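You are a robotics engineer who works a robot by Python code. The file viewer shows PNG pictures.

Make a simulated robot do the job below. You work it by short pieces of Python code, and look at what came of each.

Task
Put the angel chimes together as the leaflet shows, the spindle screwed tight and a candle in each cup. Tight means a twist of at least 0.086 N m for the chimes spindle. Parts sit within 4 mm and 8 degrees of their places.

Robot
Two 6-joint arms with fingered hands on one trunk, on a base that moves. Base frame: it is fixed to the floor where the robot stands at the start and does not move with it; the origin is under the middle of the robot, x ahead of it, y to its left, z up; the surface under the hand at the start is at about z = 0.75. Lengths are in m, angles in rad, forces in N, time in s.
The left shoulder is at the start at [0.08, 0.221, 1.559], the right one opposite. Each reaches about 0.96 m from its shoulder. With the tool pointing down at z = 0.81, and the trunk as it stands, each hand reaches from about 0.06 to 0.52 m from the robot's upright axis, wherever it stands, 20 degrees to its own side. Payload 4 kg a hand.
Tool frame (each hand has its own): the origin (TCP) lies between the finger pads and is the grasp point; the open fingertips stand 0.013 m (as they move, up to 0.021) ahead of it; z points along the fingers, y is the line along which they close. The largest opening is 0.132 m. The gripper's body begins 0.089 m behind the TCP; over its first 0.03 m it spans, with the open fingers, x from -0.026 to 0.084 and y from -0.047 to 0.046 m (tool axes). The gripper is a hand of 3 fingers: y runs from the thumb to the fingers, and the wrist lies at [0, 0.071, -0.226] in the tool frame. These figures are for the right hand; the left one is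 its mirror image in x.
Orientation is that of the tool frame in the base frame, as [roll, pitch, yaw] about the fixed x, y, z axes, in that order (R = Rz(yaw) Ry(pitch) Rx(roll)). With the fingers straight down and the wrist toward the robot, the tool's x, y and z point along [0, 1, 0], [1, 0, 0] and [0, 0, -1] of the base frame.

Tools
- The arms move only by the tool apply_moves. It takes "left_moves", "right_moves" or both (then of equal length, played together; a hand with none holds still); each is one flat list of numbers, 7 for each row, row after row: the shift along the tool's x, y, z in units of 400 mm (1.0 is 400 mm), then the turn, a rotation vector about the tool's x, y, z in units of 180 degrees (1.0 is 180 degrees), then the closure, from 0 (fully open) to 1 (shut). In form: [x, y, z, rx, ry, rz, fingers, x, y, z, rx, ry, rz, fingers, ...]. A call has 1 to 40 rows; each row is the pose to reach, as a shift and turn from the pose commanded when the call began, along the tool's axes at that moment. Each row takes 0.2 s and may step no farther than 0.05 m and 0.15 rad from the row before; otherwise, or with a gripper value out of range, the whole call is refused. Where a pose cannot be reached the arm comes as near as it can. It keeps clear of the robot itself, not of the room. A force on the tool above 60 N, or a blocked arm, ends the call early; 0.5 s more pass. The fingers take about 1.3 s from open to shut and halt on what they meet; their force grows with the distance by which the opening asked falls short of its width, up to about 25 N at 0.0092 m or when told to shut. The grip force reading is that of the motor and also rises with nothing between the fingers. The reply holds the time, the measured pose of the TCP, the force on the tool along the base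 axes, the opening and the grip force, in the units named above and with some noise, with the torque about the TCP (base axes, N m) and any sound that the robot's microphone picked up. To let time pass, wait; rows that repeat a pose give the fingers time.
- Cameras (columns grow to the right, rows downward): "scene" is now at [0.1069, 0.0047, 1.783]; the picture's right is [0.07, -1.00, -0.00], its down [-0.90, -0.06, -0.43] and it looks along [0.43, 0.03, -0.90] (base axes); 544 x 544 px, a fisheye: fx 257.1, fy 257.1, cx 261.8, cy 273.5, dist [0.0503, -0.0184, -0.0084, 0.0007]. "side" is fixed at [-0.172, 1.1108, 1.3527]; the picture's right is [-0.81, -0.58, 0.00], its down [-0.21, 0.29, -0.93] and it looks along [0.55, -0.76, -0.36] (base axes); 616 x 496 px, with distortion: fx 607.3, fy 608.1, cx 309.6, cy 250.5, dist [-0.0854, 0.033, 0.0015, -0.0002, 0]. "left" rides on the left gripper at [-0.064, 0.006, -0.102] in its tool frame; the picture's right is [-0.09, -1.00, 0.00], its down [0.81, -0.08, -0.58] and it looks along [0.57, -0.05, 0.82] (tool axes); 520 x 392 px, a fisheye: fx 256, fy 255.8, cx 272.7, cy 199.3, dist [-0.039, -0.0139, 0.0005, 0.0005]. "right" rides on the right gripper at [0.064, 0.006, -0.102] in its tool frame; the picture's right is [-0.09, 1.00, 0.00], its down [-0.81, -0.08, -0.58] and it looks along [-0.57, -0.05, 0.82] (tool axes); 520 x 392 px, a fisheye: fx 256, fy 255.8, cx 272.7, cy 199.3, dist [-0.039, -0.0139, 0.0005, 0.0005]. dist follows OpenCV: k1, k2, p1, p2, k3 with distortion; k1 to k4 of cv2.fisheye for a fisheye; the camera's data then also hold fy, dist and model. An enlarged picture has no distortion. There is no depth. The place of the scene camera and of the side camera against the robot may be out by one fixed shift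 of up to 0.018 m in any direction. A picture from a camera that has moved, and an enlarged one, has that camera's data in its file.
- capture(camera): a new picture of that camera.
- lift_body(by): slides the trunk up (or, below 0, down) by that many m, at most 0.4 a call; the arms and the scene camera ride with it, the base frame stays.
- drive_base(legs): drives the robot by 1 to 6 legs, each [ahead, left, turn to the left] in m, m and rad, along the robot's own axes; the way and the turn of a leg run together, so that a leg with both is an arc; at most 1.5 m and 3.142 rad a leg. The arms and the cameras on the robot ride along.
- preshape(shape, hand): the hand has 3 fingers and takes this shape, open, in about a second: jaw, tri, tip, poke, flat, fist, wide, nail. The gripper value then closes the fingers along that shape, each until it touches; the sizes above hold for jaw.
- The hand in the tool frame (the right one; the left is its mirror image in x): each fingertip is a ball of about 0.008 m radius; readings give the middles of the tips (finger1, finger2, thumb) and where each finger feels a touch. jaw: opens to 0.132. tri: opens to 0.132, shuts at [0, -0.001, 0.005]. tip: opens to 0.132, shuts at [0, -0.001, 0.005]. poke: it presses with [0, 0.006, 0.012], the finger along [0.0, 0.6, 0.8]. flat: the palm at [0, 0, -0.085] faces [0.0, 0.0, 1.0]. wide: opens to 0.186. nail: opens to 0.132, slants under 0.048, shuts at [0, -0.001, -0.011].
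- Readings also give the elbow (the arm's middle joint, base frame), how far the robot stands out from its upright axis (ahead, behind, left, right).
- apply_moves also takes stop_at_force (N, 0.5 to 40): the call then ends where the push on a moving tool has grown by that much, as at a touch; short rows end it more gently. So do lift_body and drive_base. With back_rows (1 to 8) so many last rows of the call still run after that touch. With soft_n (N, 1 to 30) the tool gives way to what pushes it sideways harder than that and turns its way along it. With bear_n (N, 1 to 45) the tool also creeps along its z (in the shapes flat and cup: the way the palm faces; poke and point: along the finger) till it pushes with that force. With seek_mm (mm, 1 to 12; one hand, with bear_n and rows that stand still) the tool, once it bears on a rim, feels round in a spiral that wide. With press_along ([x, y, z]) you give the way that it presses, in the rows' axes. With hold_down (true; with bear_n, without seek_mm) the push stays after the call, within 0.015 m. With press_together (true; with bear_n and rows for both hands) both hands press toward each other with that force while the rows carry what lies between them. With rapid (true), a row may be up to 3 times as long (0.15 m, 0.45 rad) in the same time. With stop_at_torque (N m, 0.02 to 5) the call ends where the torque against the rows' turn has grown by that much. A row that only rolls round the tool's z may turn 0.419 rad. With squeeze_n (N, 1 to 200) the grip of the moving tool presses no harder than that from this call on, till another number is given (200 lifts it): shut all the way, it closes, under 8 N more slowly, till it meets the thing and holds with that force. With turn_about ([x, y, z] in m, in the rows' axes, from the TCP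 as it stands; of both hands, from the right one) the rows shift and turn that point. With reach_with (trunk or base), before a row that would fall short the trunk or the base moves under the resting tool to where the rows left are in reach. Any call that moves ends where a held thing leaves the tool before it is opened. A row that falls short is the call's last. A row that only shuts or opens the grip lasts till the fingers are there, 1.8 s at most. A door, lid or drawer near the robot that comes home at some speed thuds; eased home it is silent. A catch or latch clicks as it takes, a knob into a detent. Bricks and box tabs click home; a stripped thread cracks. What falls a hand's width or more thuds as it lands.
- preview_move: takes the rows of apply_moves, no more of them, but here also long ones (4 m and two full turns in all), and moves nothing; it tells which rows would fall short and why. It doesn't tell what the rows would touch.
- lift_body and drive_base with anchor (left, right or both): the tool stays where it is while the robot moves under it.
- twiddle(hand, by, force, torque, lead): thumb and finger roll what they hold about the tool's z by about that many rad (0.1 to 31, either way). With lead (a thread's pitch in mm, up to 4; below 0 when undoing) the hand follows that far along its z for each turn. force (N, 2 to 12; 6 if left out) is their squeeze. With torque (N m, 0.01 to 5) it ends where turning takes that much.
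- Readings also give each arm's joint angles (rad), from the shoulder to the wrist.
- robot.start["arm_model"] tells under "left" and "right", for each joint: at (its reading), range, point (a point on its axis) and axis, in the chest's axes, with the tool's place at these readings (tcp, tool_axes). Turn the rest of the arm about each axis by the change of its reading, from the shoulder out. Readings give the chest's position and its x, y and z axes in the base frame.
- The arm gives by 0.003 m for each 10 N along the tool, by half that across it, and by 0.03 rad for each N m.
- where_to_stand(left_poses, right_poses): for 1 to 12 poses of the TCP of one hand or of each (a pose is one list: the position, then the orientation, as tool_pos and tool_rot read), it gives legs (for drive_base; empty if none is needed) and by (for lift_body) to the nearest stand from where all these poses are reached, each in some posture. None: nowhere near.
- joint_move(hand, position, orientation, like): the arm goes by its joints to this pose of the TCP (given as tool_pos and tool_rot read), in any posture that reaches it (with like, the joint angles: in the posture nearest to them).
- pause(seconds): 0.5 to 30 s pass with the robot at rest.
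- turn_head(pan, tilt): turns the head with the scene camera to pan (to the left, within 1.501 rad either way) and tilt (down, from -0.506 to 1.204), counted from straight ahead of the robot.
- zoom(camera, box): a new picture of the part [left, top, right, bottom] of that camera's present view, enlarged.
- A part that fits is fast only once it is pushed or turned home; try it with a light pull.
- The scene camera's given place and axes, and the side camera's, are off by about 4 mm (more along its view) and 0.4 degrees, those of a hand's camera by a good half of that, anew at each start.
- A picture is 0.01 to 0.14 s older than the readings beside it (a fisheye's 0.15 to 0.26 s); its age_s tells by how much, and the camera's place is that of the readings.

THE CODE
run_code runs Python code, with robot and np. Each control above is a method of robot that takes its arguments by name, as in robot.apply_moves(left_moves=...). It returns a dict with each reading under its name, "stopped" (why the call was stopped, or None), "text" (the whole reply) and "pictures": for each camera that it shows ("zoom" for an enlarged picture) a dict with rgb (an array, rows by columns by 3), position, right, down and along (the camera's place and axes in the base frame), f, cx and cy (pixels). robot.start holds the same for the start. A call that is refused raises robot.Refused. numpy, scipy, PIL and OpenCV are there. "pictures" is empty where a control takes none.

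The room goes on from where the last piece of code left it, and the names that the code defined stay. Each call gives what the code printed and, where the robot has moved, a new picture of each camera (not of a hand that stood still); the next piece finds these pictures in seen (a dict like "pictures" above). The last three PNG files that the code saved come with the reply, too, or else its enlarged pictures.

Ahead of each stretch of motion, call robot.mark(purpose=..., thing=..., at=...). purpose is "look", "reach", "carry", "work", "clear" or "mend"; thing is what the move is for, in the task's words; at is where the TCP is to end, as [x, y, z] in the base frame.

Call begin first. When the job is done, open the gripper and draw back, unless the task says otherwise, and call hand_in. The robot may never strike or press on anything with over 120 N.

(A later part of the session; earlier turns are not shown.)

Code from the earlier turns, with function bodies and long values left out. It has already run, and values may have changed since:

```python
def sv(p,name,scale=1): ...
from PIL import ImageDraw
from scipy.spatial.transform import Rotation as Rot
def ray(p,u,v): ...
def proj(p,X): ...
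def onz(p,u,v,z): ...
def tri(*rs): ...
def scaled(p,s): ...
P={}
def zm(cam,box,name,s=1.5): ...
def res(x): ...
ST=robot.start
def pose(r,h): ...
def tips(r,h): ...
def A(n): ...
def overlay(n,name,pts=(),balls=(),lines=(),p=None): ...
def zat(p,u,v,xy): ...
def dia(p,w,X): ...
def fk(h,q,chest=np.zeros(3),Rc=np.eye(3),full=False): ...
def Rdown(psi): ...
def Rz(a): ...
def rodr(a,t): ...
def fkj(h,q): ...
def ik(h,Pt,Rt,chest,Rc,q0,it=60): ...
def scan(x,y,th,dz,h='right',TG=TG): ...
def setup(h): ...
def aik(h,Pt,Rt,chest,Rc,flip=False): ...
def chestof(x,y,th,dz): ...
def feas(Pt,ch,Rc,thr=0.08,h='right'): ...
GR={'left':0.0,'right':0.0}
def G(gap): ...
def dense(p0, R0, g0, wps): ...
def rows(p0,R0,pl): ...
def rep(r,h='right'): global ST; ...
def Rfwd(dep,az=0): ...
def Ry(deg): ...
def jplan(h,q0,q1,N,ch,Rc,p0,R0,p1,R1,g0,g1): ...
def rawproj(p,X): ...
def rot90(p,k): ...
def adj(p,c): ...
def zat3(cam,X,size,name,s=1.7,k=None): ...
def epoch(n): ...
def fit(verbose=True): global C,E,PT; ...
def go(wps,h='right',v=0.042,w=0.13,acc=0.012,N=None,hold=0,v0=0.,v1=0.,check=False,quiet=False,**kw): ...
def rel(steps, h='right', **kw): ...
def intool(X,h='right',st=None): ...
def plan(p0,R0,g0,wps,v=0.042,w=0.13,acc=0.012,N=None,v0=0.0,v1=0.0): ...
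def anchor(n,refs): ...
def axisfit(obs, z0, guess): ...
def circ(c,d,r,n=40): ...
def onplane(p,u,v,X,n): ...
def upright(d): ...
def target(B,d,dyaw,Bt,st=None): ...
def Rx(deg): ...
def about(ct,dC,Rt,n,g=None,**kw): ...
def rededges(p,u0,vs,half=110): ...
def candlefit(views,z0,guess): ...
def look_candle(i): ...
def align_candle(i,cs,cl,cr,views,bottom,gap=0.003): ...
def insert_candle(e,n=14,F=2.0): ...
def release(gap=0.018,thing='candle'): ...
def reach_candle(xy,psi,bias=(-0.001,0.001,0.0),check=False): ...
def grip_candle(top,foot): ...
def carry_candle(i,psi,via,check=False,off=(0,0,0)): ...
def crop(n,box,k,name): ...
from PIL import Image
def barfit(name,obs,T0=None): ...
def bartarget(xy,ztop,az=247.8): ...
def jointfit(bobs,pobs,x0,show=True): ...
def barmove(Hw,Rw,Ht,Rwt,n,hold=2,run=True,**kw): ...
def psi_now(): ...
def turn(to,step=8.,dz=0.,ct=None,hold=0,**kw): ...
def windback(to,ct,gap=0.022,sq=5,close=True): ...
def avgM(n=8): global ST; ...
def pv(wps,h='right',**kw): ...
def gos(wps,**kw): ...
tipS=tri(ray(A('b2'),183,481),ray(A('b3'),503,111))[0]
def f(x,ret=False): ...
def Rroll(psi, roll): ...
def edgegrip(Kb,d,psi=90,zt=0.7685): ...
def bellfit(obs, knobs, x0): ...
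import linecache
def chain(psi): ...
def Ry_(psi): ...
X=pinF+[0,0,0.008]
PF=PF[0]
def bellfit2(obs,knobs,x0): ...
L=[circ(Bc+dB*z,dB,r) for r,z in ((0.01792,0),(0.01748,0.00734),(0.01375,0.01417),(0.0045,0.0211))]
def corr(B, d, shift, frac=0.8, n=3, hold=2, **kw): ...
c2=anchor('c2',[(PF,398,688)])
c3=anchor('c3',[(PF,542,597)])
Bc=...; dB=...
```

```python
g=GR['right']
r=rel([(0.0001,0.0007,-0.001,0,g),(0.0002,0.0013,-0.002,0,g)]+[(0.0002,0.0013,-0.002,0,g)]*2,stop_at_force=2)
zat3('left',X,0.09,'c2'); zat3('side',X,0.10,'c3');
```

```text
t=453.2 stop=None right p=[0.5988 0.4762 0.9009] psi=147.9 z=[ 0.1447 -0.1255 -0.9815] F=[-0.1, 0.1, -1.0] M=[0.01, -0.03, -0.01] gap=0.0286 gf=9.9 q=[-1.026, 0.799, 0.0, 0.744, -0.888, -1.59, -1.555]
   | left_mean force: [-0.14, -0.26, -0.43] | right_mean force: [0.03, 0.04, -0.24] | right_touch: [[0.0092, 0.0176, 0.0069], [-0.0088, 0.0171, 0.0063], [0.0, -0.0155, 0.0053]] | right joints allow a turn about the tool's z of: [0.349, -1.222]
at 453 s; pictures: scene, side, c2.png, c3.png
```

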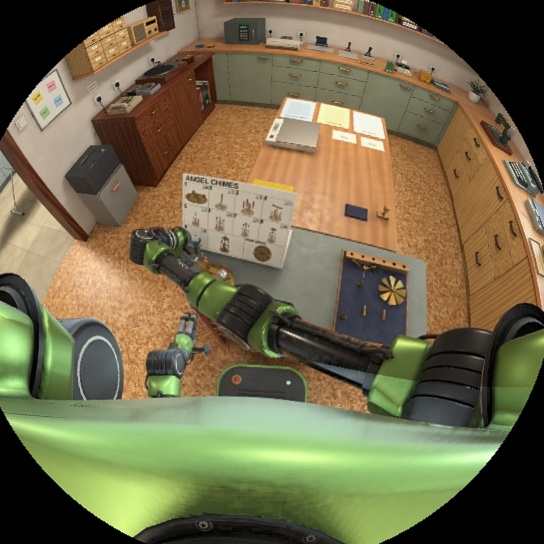

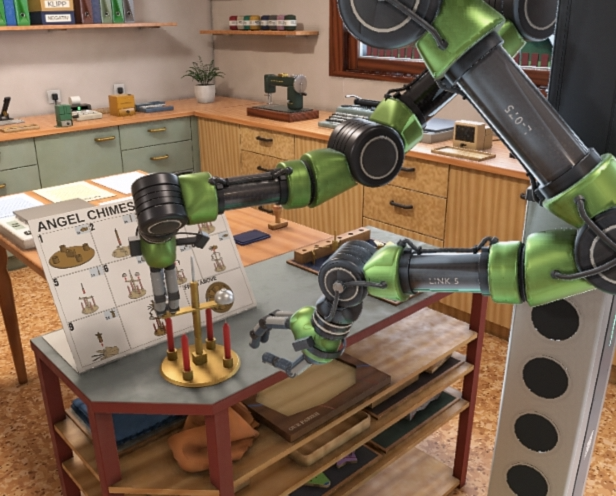

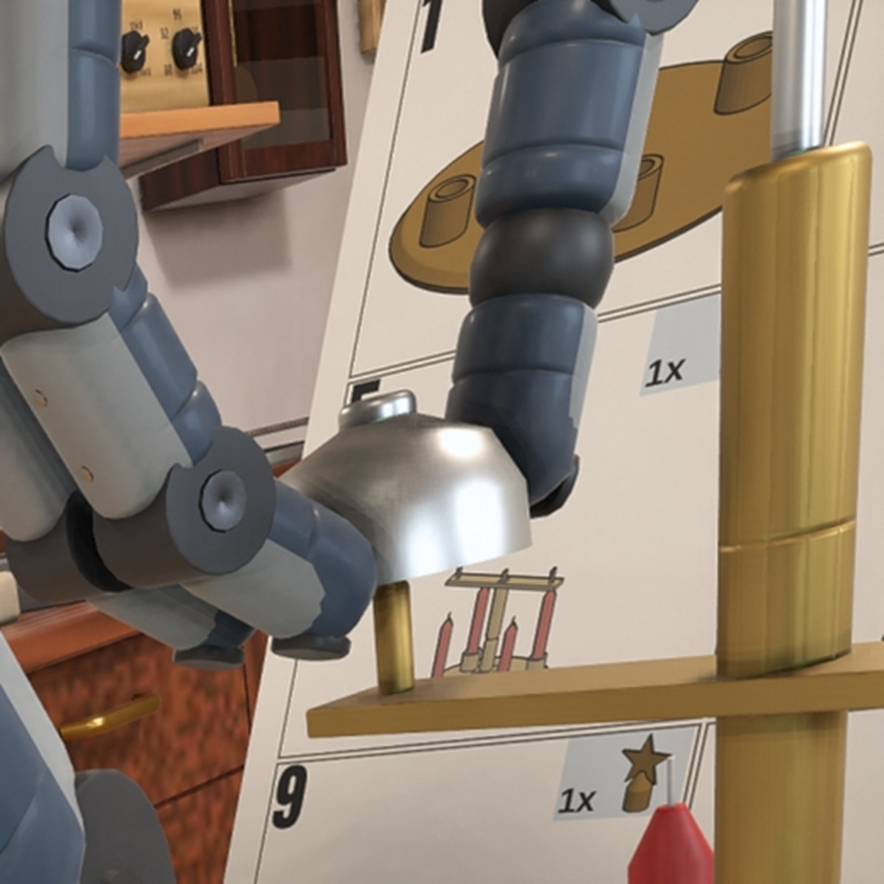

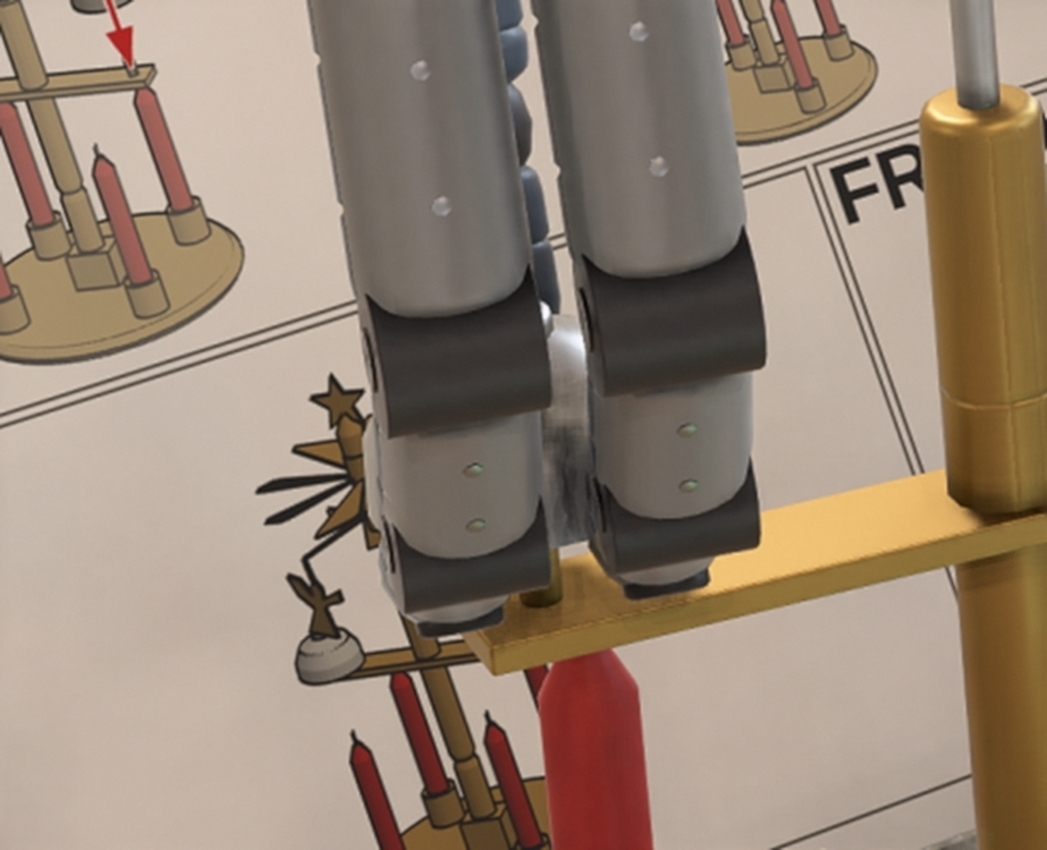

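```python
g=GR['right']
r=rel([(-0.0002,0,-0.0017*i,0,g) for i in range(1,11)],stop_at_force=2)
print(r.get('right_touch'))
zat3('left',X,0.09,'c2'); zat3('side',X,0.10,'c3');
```

```text
t=456.1 stop=stopped in row 10 (right hand): the force on the tool changed by as much as was asked; the commanded pose now lies on the row's line, as far along as the tool got right p=[0.5961 0.4776 0.885 ] psi=147.9 z=[ 0.1447 -0.1255 -0.9815] F=[0.3, -0.1, 0.9] M=[-0.01, 0.0, -0.02] gap=0.0292 gf=9.7 q=[-1.03, 0.812, 0.0, 0.675, -0.888, -1.557, -1.51]
   | right_touch: [[0.0086, 0.019, 0.0084], [-0.0088, 0.0167, 0.0062], [0.0002, -0.0153, 0.0059]] | right joints allow a turn about the tool's z of: [0.175, -1.222] | stopped in row 10 (right hand): the force on the tool changed by as much as was asked; the commanded pose now lies on the row's line, as far along as the tool got
[[0.0086, 0.019, 0.0084], [-0.0088, 0.0167, 0.0062], [0.0002, -0.0153, 0.0059]]
at 456 s; pictures: scene, right, side, c2.png, c3.png
```

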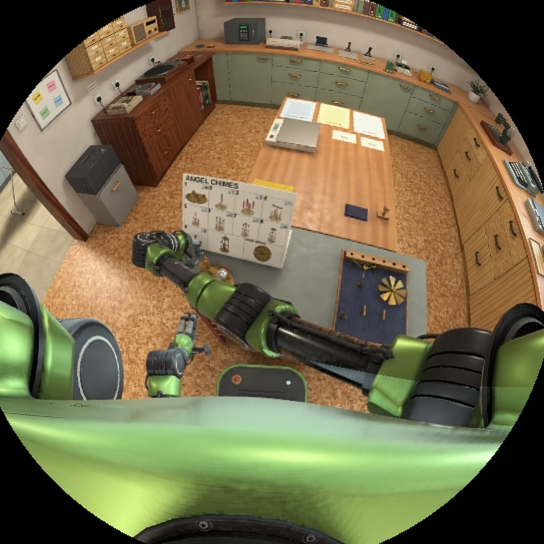

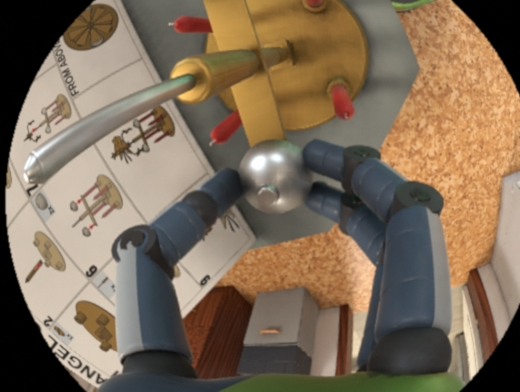

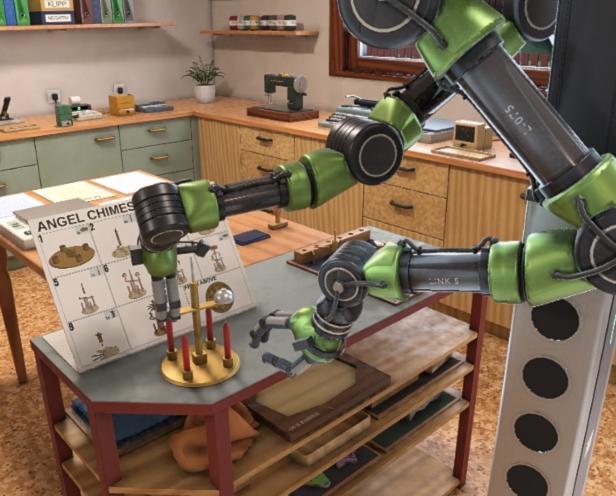

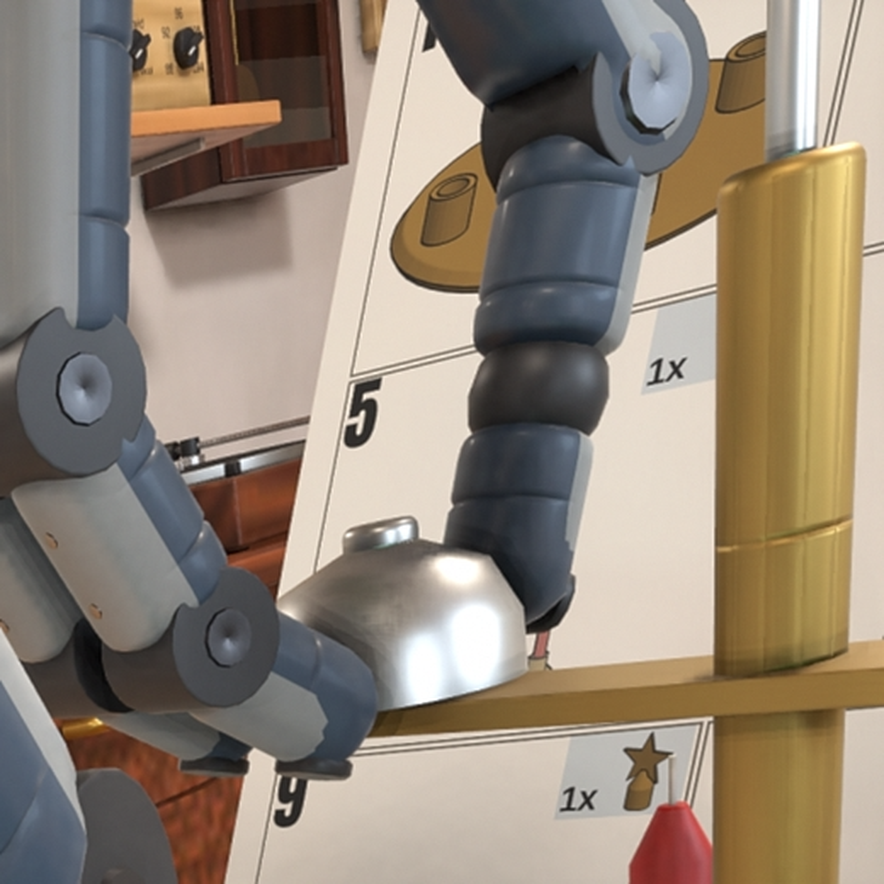

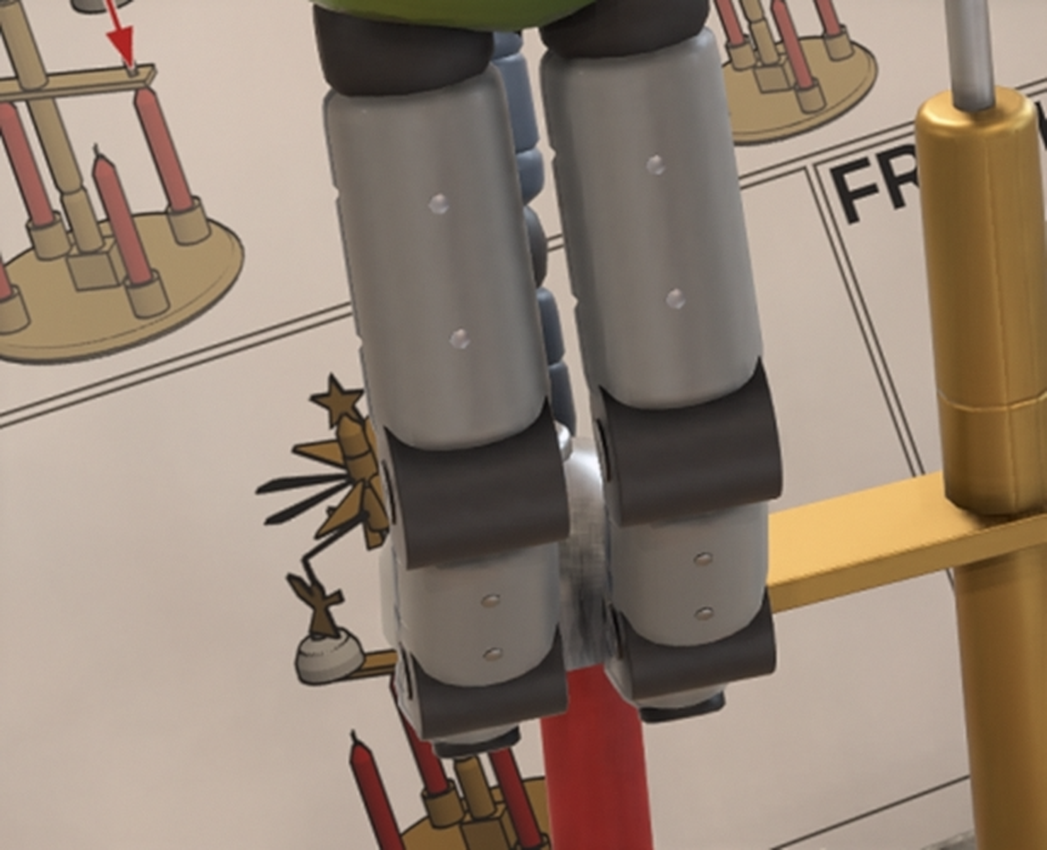

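```python
ok=release(0.043,'bell'); print(ok, ST.get('right_touch'))
zat3('left',X,0.09,'c2')
zat3('scene',[0.602,-0.127,0.80],0.17,'f1'); zat3('side',[0.602,-0.127,0.80],0.20,'f2');
```

```text
t=457.2 stop=None right p=[0.596  0.4775 0.8848] psi=147.9 z=[ 0.1447 -0.1255 -0.9815] F=[0.7, 0.2, 0.7] M=[-0.01, 0.03, -0.01] gap=0.0431 gf=0.1 q=[-1.03, 0.812, 0.0, 0.674, -0.888, -1.555, -1.508]
   | left_mean force: [-0.06, -0.05, 0.08] | right_mean force: [0.11, 0.04, 0.57] | right joints allow a turn about the tool's z of: [0.175, -1.222]
True None
at 457 s; pictures: scene, right, side, c2.png, f1.png, f2.png
```

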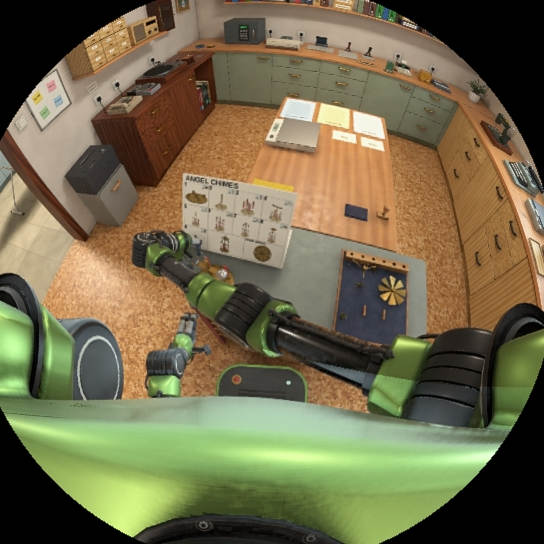

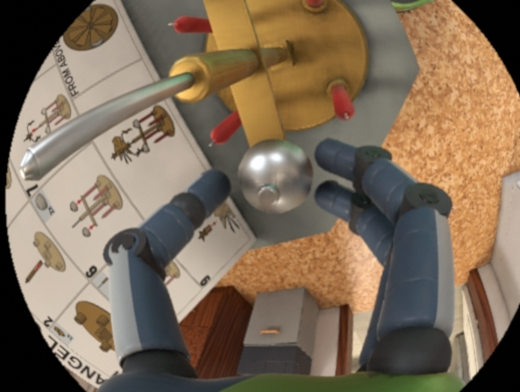

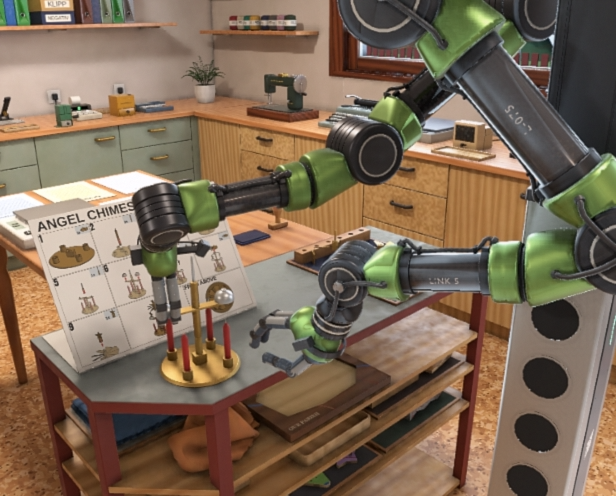

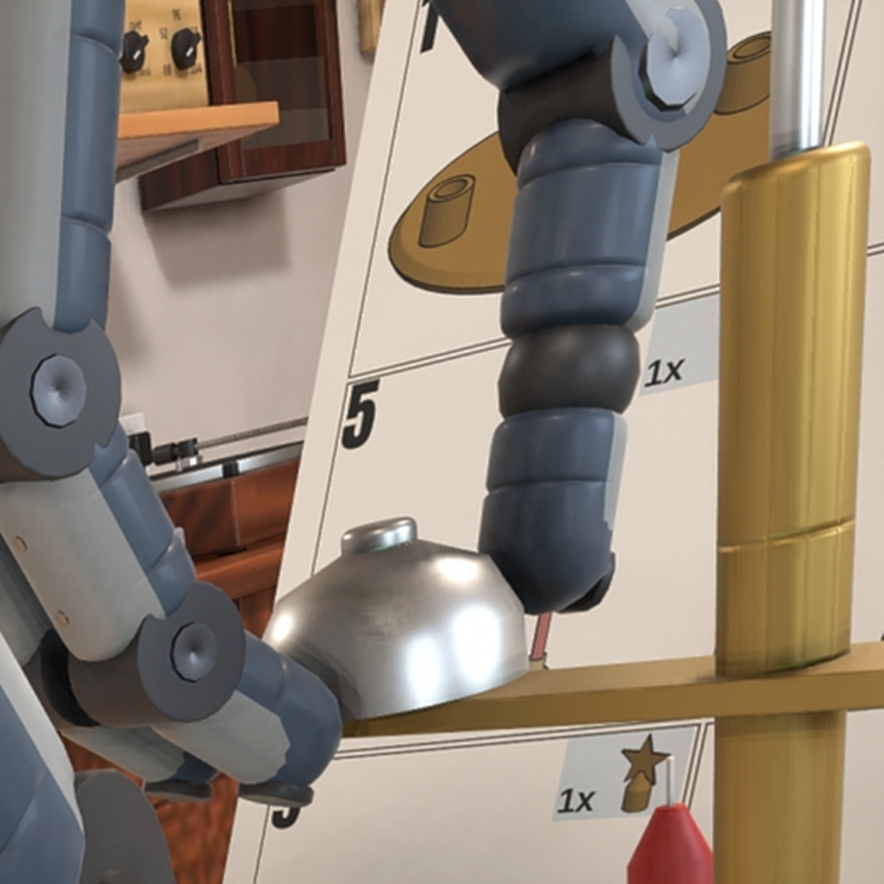

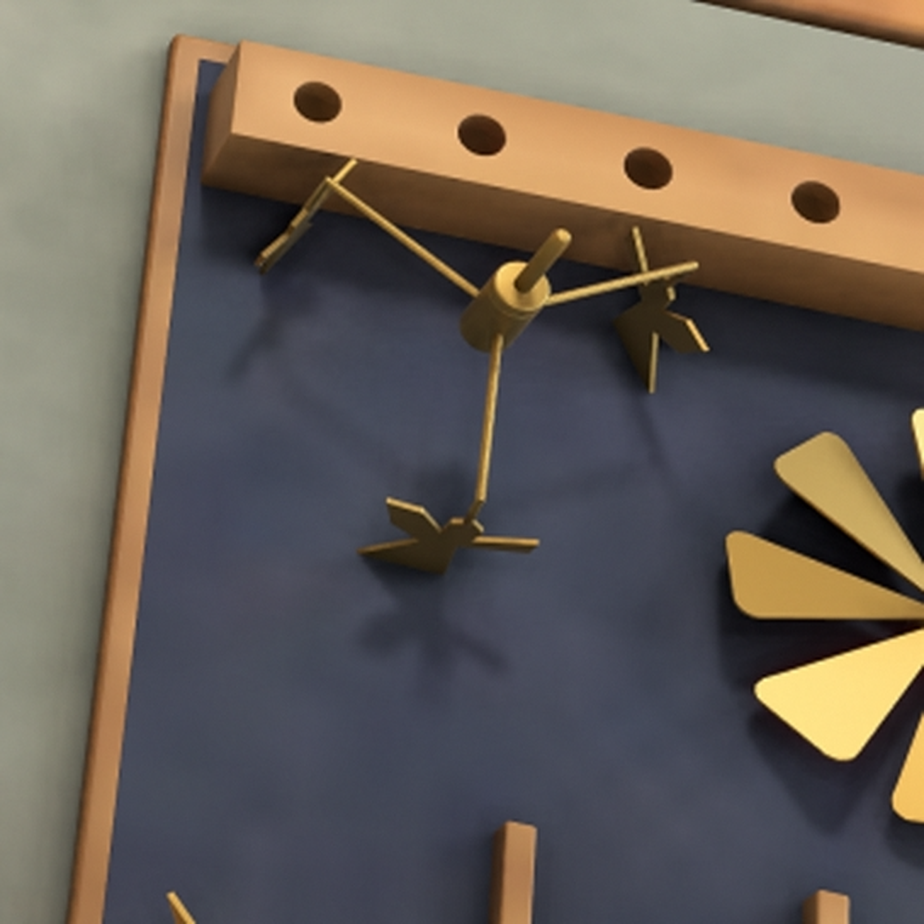

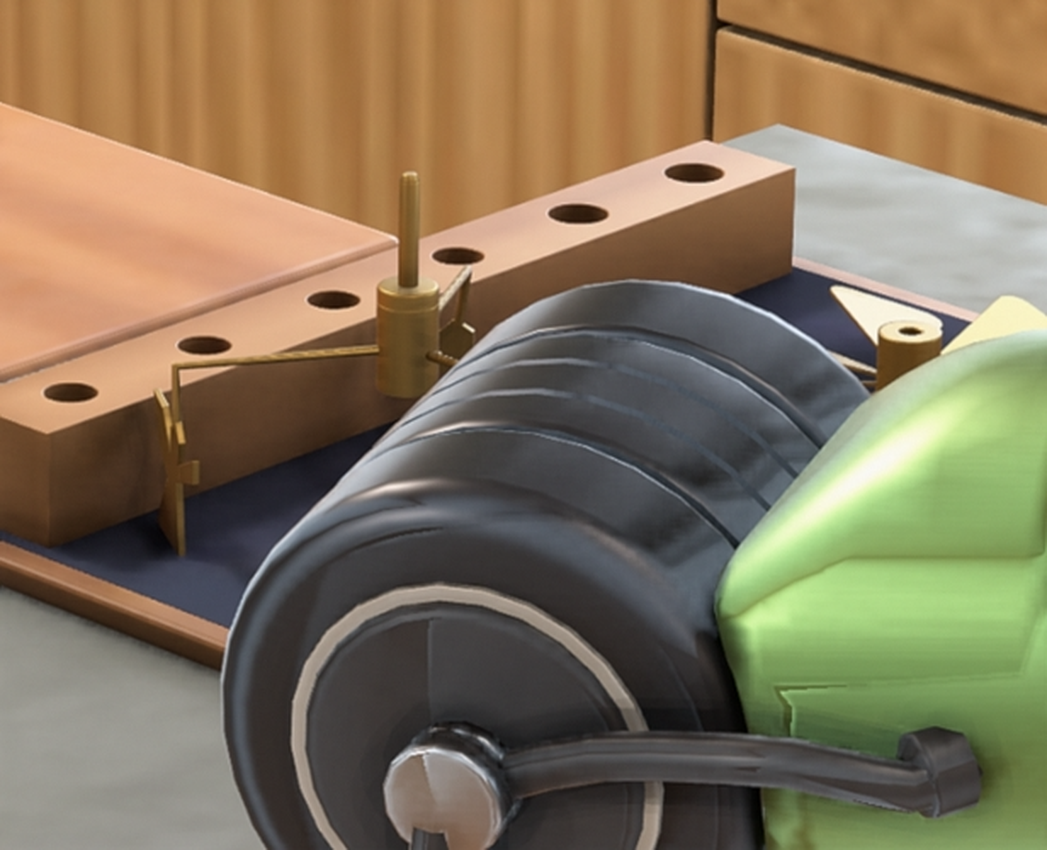

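```python
f1=A('f1'); f2=A('f2')
ptop=tri(ray(f1,562,236),ray(f2,410,175)); htop=tri(ray(f1,523,287),ray(f2,408,286)); e1=tri(ray(f1,329,180),ray(f2,175,368)); e2=tri(ray(f1,696,265),ray(f2,469,268))
print(ptop,htop,e1,e2)
e3=onz(f1,482,500,e1[0][2]); Cc=(ptop[0]+htop[0])/2
for e in (e1[0],e2[0],e3): print(np.round(e,4),np.linalg.norm((e-Cc)[:2]),np.degrees(np.arctan2(*(e-Cc)[1::-1])))
print('hub bottom',tri(ray(f2,408,388),(np.r_[Cc[:2],0],np.array([0,0,1.]))))
ch=np.array(ST['chest position']); Rc=np.array(ST['chest axes']).T
for dz in (0.05,0.08,0.10):
    c_=ch+[0,0,dz]; print('dz',dz)
    for nm,p_,rg in (('carrier',[0.603,-0.126,0.823],range(40,200,10)),('fan',[0.58,-0.268,0.787],range(40,200,10)),('star',[0.469,-0.055,0.775],range(40,200,10)),('top',[0.574,0.424,0.985],range(120,240,10)),('top+',[0.574,0.424,1.06],range(120,240,10))):
        print(' ',nm,[(psi,round(float(aik('right',np.array(p_),Rdown(psi),c_,Rc)[1]),2)) for psi in rg])
```

```text
(array([ 0.6447, -0.1424,  0.8492]), [np.float64(0.2), np.float64(0.2)]) (array([ 0.6449, -0.143 ,  0.8208]), [np.float64(0.4), np.float64(0.4)]) (array([ 0.6834, -0.1007,  0.8045]), [np.float64(0.1), np.float64(0.1)]) (array([ 0.6632, -0.1976,  0.8058]), [np.float64(0.1), np.float64(0.1)])
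[ 0.6834 -0.1007  0.8045] 0.057062247747649106 47.42805314847396
[ 0.6632 -0.1976  0.8058] 0.05783934611238344 -71.42457619476907
[ 0.5887 -0.1324  0.8045] 0.0570376046068145 169.51427542553503
hub bottom (array([ 0.6448, -0.1427,  0.7951]), [np.float64(0.0), np.float64(0.0)])
dz 0.05
  carrier [(40, 0.02), (50, 0.1), (60, 0.19), (70, 0.28), (80, 0.38), (90, 0.49), (100, 0.59), (110, 0.7), (120, 0.81), (130, 0.66), (140, 0.45), (150, 0.22), (160, -0.03), (170, 0.01), (180, 0.26), (190, 0.49)]
  fan [(40, 0.31), (50, 0.39), (60, 0.48), (70, 0.58), (80, 0.68), (90, 0.79), (100, 0.86), (110, 0.78), (120, 0.57), (130, 0.32), (140, 0.06), (150, -0.05), (160, 0.22), (170, 0.47), (180, 0.7), (190, 0.87)]
  star [(40, -0.0), (50, 0.07), (60, 0.15), (70, 0.25), (80, 0.35), (90, 0.46), (100, 0.57), (110, 0.69), (120, 0.79), (130, 0.77), (140, 0.74), (150, 0.49), (160, 0.2), (170, -0.13), (180, 0.18), (190, 0.47)]
  top [(120, 0.01), (130, 0.1), (140, 0.19), (150, 0.28), (160, 0.37), (170, 0.45), (180, 0.53), (190, 0.54), (200, 0.37), (210, 0.19), (220, -0.0), (230, -0.08)]
  top+ [(120, -0.12), (130, -0.04), (140, 0.05), (150, 0.14), (160, 0.22), (170, 0.3), (180, 0.37), (190, 0.44), (200, 0.3), (210, 0.14), (220, -0.02), (230, -0.09)]
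dz 0.08
  carrier [(40, 0.1), (50, 0.18), (60, 0.26), (70, 0.35), (80, 0.45), (90, 0.56), (100, 0.66), (110, 0.77), (120, 0.88), (130, 0.71), (140, 0.49), (150, 0.25), (160, -0.02), (170, 0.02), (180, 0.29), (190, 0.53)]
  fan [(40, 0.39), (50, 0.46), (60, 0.53), (70, 0.59), (80, 0.65), (90, 0.7), (100, 0.74), (110, 0.78), (120, 0.62), (130, 0.36), (140, 0.07), (150, -0.05), (160, 0.25), (170, 0.52), (180, 0.76), (190, 0.76)]
  star [(40, 0.08), (50, 0.15), (60, 0.23), (70, 0.32), (80, 0.42), (90, 0.52), (100, 0.64), (110, 0.76), (120, 0.86), (130, 0.83), (140, 0.79), (150, 0.54), (160, 0.23), (170, -0.13), (180, 0.2), (190, 0.52)]
  top [(120, 0.08), (130, 0.16), (140, 0.25), (150, 0.34), (160, 0.43), (170, 0.52), (180, 0.6), (190, 0.58), (200, 0.39), (210, 0.2), (220, 0.0), (230, -0.08)]
  top+ [(120, -0.07), (130, 0.02), (140, 0.1), (150, 0.19), (160, 0.28), (170, 0.36), (180, 0.44), (190, 0.49), (200, 0.33), (210, 0.16), (220, -0.01), (230, -0.09)]
dz 0.1
  carrier [(40, 0.16), (50, 0.23), (60, 0.31), (70, 0.4), (80, 0.5), (90, 0.6), (100, 0.71), (110, 0.82), (120, 0.93), (130, 0.75), (140, 0.52), (150, 0.27), (160, -0.02), (170, 0.03), (180, 0.31), (190, 0.56)]
  fan [(40, 0.25), (50, 0.34), (60, 0.42), (70, 0.49), (80, 0.55), (90, 0.6), (100, 0.65), (110, 0.69), (120, 0.66), (130, 0.4), (140, 0.09), (150, -0.04), (160, 0.28), (170, 0.56), (180, 0.7), (190, 0.67)]
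  star [(40, 0.13), (50, 0.2), (60, 0.28), (70, 0.37), (80, 0.46), (90, 0.57), (100, 0.68), (110, 0.8), (120, 0.88), (130, 0.85), (140, 0.83), (150, 0.57), (160, 0.25), (170, -0.13), (180, 0.22), (190, 0.55)]
  top [(120, 0.12), (130, 0.2), (140, 0.29), (150, 0.38), (160, 0.47), (170, 0.56), (180, 0.65), (190, 0.6), (200, 0.41), (210, 0.22), (220, 0.01), (230, -0.08)]
  top+ [(120, -0.03), (130, 0.05), (140, 0.14), (150, 0.23), (160, 0.32), (170, 0.4), (180, 0.48), (190, 0.51), (200, 0.35), (210, 0.17), (220, -0.01), (230, -0.09)]
at 457 s; pictures: none, as the robot has not moved
```

```python
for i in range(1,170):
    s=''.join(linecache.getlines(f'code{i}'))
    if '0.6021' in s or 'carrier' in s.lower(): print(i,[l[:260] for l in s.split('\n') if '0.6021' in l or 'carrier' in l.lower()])
raw=dict(robot.start['pictures']['scene'],cam='scene'); u,v=rawproj(raw,np.array([0.6448,-0.1427,0.82])); u2,v2=rawproj(raw,np.array([0.602,-0.127,0.82])); print(u,v,u2,v2)
im=Image.fromarray(raw['rgb']).crop((int(u-40),int(v-30),int(u+40),int(v+50))).resize((880,880),Image.BICUBIC); d=ImageDraw.Draw(im)
for a,b,c in ((u,v,(0,255,0)),(u2,v2,(255,0,0))):
    x=(a-int(u-40))*11; y=(b-int(v-30))*11; d.ellipse([x-6,y-6,x+6,y+6],outline=c)
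im.save('o1.png')
zat3('scene',[0.55,-0.19,0.78],0.30,'f3');
```

```text
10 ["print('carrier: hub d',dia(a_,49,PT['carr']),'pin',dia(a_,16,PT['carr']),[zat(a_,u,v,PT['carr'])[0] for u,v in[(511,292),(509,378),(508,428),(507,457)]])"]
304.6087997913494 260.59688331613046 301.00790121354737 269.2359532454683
at 457 s; pictures: o1.png, f3.png
```

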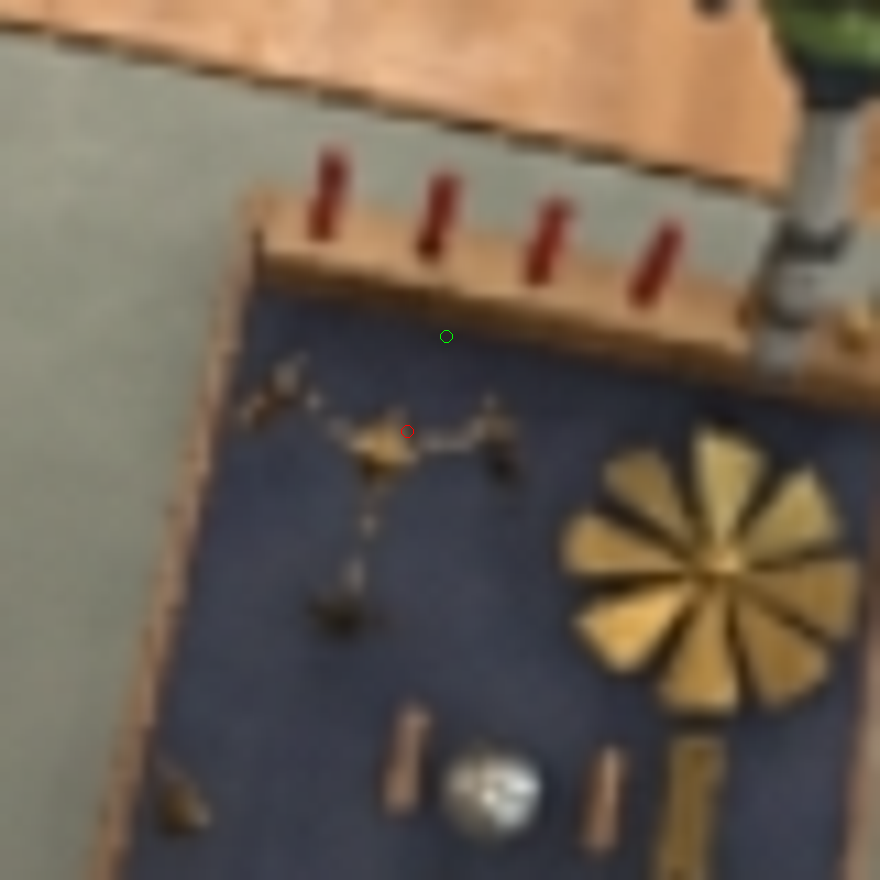

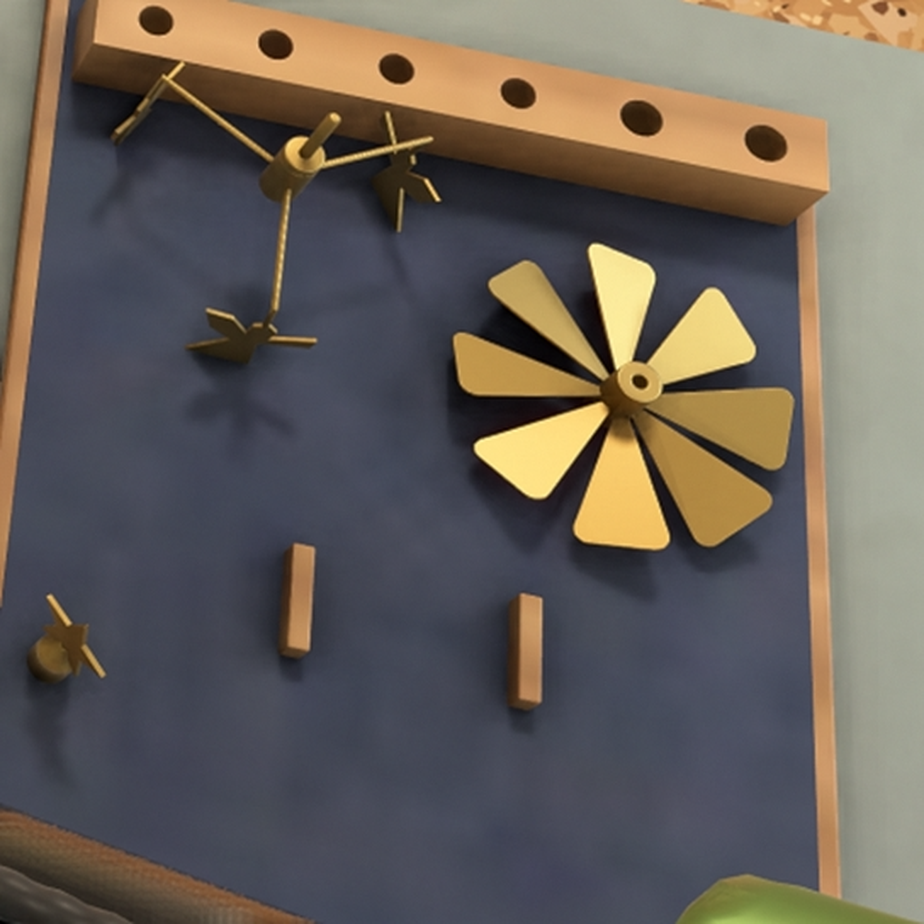

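```python
Xc=np.array([0.62,-0.135,0.80]); items=[]
for k,v in P.items():
    try:
        p=A(k); d=Xc-p['position']
        if d@p['along']<=0: continue
        u,w=proj(p,Xc); H,W=p['rgb'].shape[:2]
        if 0<u<W and 0<w<H: items.append((v.get('st',{}).get('time',-1) if v.get('st') else -1,k,v['cam']))
    except Exception as e: pass
items.sort(); print(items)
tiles=[]
for t,k,c in items[:24]:
    p=A(k); im=Image.fromarray(np.ascontiguousarray(p['rgb'])); d=ImageDraw.Draw(im)
    for X_,col in (([0.6021,-0.1268,0.822],(255,0,0)),([0.6448,-0.1427,0.822],(0,255,0))):
        u,w=proj(p,X_); d.ellipse([u-9,w-9,u+9,w+9],outline=col,width=4)
    im=im.resize((300,300)); ImageDraw.Draw(im).text((4,4),f'{k} {t}',fill=(255,255,0)); tiles.append(im)
M=Image.new('RGB',(1500,300*((len(tiles)+4)//5)))
for i,im in enumerate(tiles): M.paste(im,(300*(i%5),300*(i//5)))
M.save('o1.png')
```

```text
[(-1, 'h_c', 'scene'), (-1, 'post_s', 'side'), (-1, 'r2', 'right'), (-1, 'r2_tray', 'right'), (-1, 's_a', 'side'), (-1, 'tab', 'scene'), (-1, 'tab_s', 'side'), (12.1, 'r3_f', 'right'), (444.3, 'e1', 'side'), (457.2, 'f1', 'scene'), (457.2, 'f2', 'side'), (457.2, 'f3', 'scene')]
at 457 s; pictures: o1.png
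```

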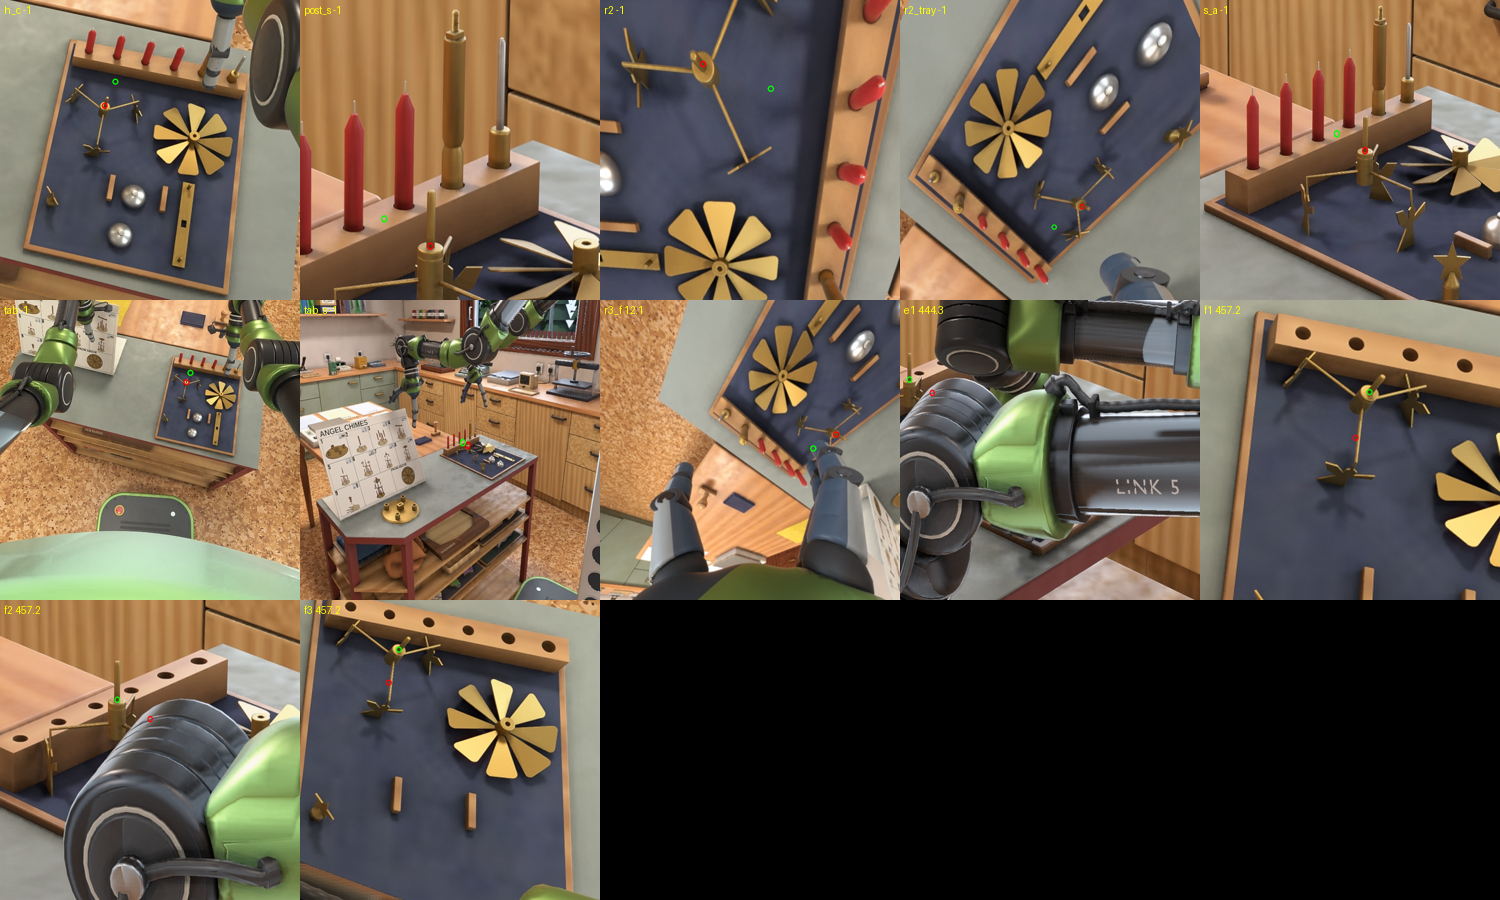

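```python
L=[]
for k,v in P.items():
    st=v.get('st')
    if st and st.get('right_touch') and st['right_finger_gap']<0.02: L.append((st['time'],k,st['right_shape'],st['right_finger_gap'],st['right_gripper_force'],st['right_fingertips'],st['right_touch']))
seen_t=set()
for l in sorted(L,key=lambda x:x[0]):
    if l[0] in seen_t: continue
    seen_t.add(l[0]); print(l[:5],[[round(x*1000,1) for x in t] for t in l[5]],[None if t is None else [round(x*1000,1) for x in t] for t in l[6]])
c_=ch+[0,0,0.08]
print([(psi,round(float(aik('right',np.array([0.648,-0.141,0.823]),Rdown(psi),c_,Rc)[1]),2),round(float(aik('right',np.array([0.64,-0.13,0.90]),Rdown(psi),c_,Rc)[1]),2)) for psi in range(40,175,5)])
```

```text
(17.3, 'r5', 'tri', 0.0032, 10.4) [[12.1, 10.0, 4.9], [-12.0, 4.8, 4.0], [0.4, -9.6, 3.3]] [[7.3, 7.0, 5.2], [-6.0, 3.5, 4.8], [0.6, -3.7, 4.1]]
(24.1, 's6', 'tri', 0.0014, 15.2) [[12.2, 10.8, 6.1], [-11.1, 0.4, 1.8], [-0.3, -6.1, 1.1]] [[7.4, 9.4, 4.9], [-6.3, 3.7, 0.7], [0.0, -0.7, 2.9]]
(25.8, 's7', 'tri', 0.0013, 15.2) [[12.2, 10.8, 6.1], [-11.1, 0.4, 1.8], [-0.3, -6.1, 1.1]] [[7.0, 8.8, 4.5], [-5.8, 4.6, 1.8], [-0.5, -0.7, 2.8]]
(28.6, 's8', 'tri', 0.0013, 14.9) [[12.2, 10.8, 6.1], [-11.1, 0.4, 1.8], [-0.3, -6.1, 1.1]] [[7.3, 9.1, 4.6], [-5.7, 5.5, 2.4], [-0.6, -1.0, 2.7]]
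(123.7, 's13', 'tip', 0.0007, 3.8) [[12.1, 9.7, 6.3], [-12.3, 4.9, 3.6], [1.2, -11.5, 4.3]] [[7.7, 5.5, 5.9], None, [2.5, -4.1, 4.6]]
(142.4, 'r15', 'nail', 0.0122, 5.0) [[11.7, 13.2, -11.6], [-12.5, 13.3, -10.2], [0.0, -12.9, -13.3]] [[11.9, 8.1, -4.7], [-11.4, 7.2, -6.3], [0.1, -9.9, -6.3]]
(154.0, 'r19', 'tip', 0.0003, 3.3) [[11.9, 6.1, 6.1], [-12.1, 5.6, 3.7], [-0.5, -8.4, 3.8]] [[8.4, 0.0, 4.9], None, [5.6, -2.9, 4.2]]
(166.8, 'd3', 'tip', 0.0131, 9.4) [[12.4, 14.7, 6.0], [-12.9, 10.0, 4.3], [0.3, -15.3, 3.2]] [[10.5, 8.3, 5.0], [-12.9, 8.8, 13.3], [1.7, -9.2, 4.6]]
(172.7, 'b1', 'tip', 0.0102, 10.1) [[12.2, 14.3, 4.7], [-11.7, 3.7, 1.3], [0.2, -15.3, 3.9]] [[10.6, 8.4, 3.4], [-6.5, 1.2, 10.9], [2.1, -8.7, 5.2]]
(191.9, 'c1', 'tip', 0.0044, 4.8) [[12.5, 11.4, 4.9], [-12.3, 4.0, 3.1], [0.6, -13.3, 4.2]] [[7.8, 5.9, 4.6], None, [0.9, -6.5, 3.6]]
(196.3, 's3', 'tip', 0.0044, 5.2) [[12.3, 12.0, 5.2], [-12.3, 4.0, 3.1], [0.6, -13.3, 4.2]] [[8.7, 5.6, 5.4], None, [0.6, -5.4, 3.6]]
(325.1, 'e0', 'tip', 0.0061, 9.3) [[12.2, 11.4, 4.4], [-13.1, -0.1, 2.5], [-0.3, -11.1, 2.7]] [[7.9, 7.0, 5.0], None, [2.2, -4.9, 2.7]]
(374.9, 'e3', 'tip', 0.0066, 6.2) [[12.3, 12.1, 4.8], [-11.7, 3.4, 4.1], [-0.6, -11.5, 3.4]] [[9.6, 6.6, 5.0], None, [2.9, -5.6, 3.0]]
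[(40, 0.19, -0.06), (45, 0.22, -0.02), (50, 0.25, 0.02), (55, 0.29, 0.07), (60, 0.33, 0.11), (65, 0.37, 0.16), (70, 0.41, 0.2), (75, 0.46, 0.25), (80, 0.51, 0.3), (85, 0.56, 0.35), (90, 0.61, 0.4), (95, 0.66, 0.46), (100, 0.71, 0.51), (105, 0.76, 0.56), (110, 0.81, 0.61), (115, 0.84, 0.66), (120, 0.86, 0.71), (125, 0.81, 0.7), (130, 0.71, 0.61), (135, 0.6, 0.51), (140, 0.49, 0.41), (145, 0.37, 0.31), (150, 0.24, 0.2), (155, 0.11, 0.09), (160, -0.03, -0.03), (165, -0.11, -0.14), (170, 0.03, -0.02)]
at 457 s; pictures: none, as the robot has not moved
```

```python
p0,R0=pose(ST,'right')
robot.mark(purpose='clear',thing='bell',at=[float(p0[0]),float(p0[1]),float(p0[2]+0.10)])
r=robot.lift_body(by=0.10); rep(r); print(r['left_tool_pos'],r['chest position'])
p0,R0=pose(ST,'right'); g=G(0.036); Rs=Rdown(56)
Cr=np.array([0.6448,-0.1427,0])+[0.002,0.0015,0]
ph=np.r_[Cr[:2],0.846]-Rs@np.array([0.005,0.001,0])
wps=[(np.array([0.545,0.455,1.012]),Rroll(148,8),g,0.025),(np.array([0.53,0.33,1.01]),Rdown(140),g,0.05),(np.array([0.60,0.0,0.93]),Rdown(82),g,0.07),(ph+[0,0.002,0.042],Rdown(58),g,0.02),(ph,Rs,g)]
pl=plan(p0,R0,GR['right'],wps,v1=(0.03,0.012)); print(len(pl),[(int(1000*np.linalg.norm((p-tipS)[:2])),round(float(p[2]),3)) for p,R,_ in pl[:10]])
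print(pv(wps,v1=(0.03,0.012)))
zat3('left',[0.574,0.4235,0.93],0.17,'b2'); zat3('side',[0.574,0.4235,0.92],0.19,'b3');
```

```text
t=459.0 stop=None right p=[0.5972 0.4766 0.9854] psi=148.0 z=[ 0.1459 -0.1237 -0.9815] F=[0.2, 0.3, -1.0] M=[-0.01, -0.01, -0.02] gap=0.0433 gf=0.1 q=[-1.028, 0.812, 0.0, 0.675, -0.888, -1.555, -1.508]
[0.392, 0.446, 0.9589] [0.0994, 0.215, 1.4906]
23 [(54, 0.988), (45, 0.995), (39, 1.007), (33, 1.011), (55, 1.011), (90, 1.009), (125, 1.003), (161, 0.994), (198, 0.985), (235, 0.976)]
every row is in reach
at 459 s; pictures: scene, right, left, side, b2.png, b3.png
```

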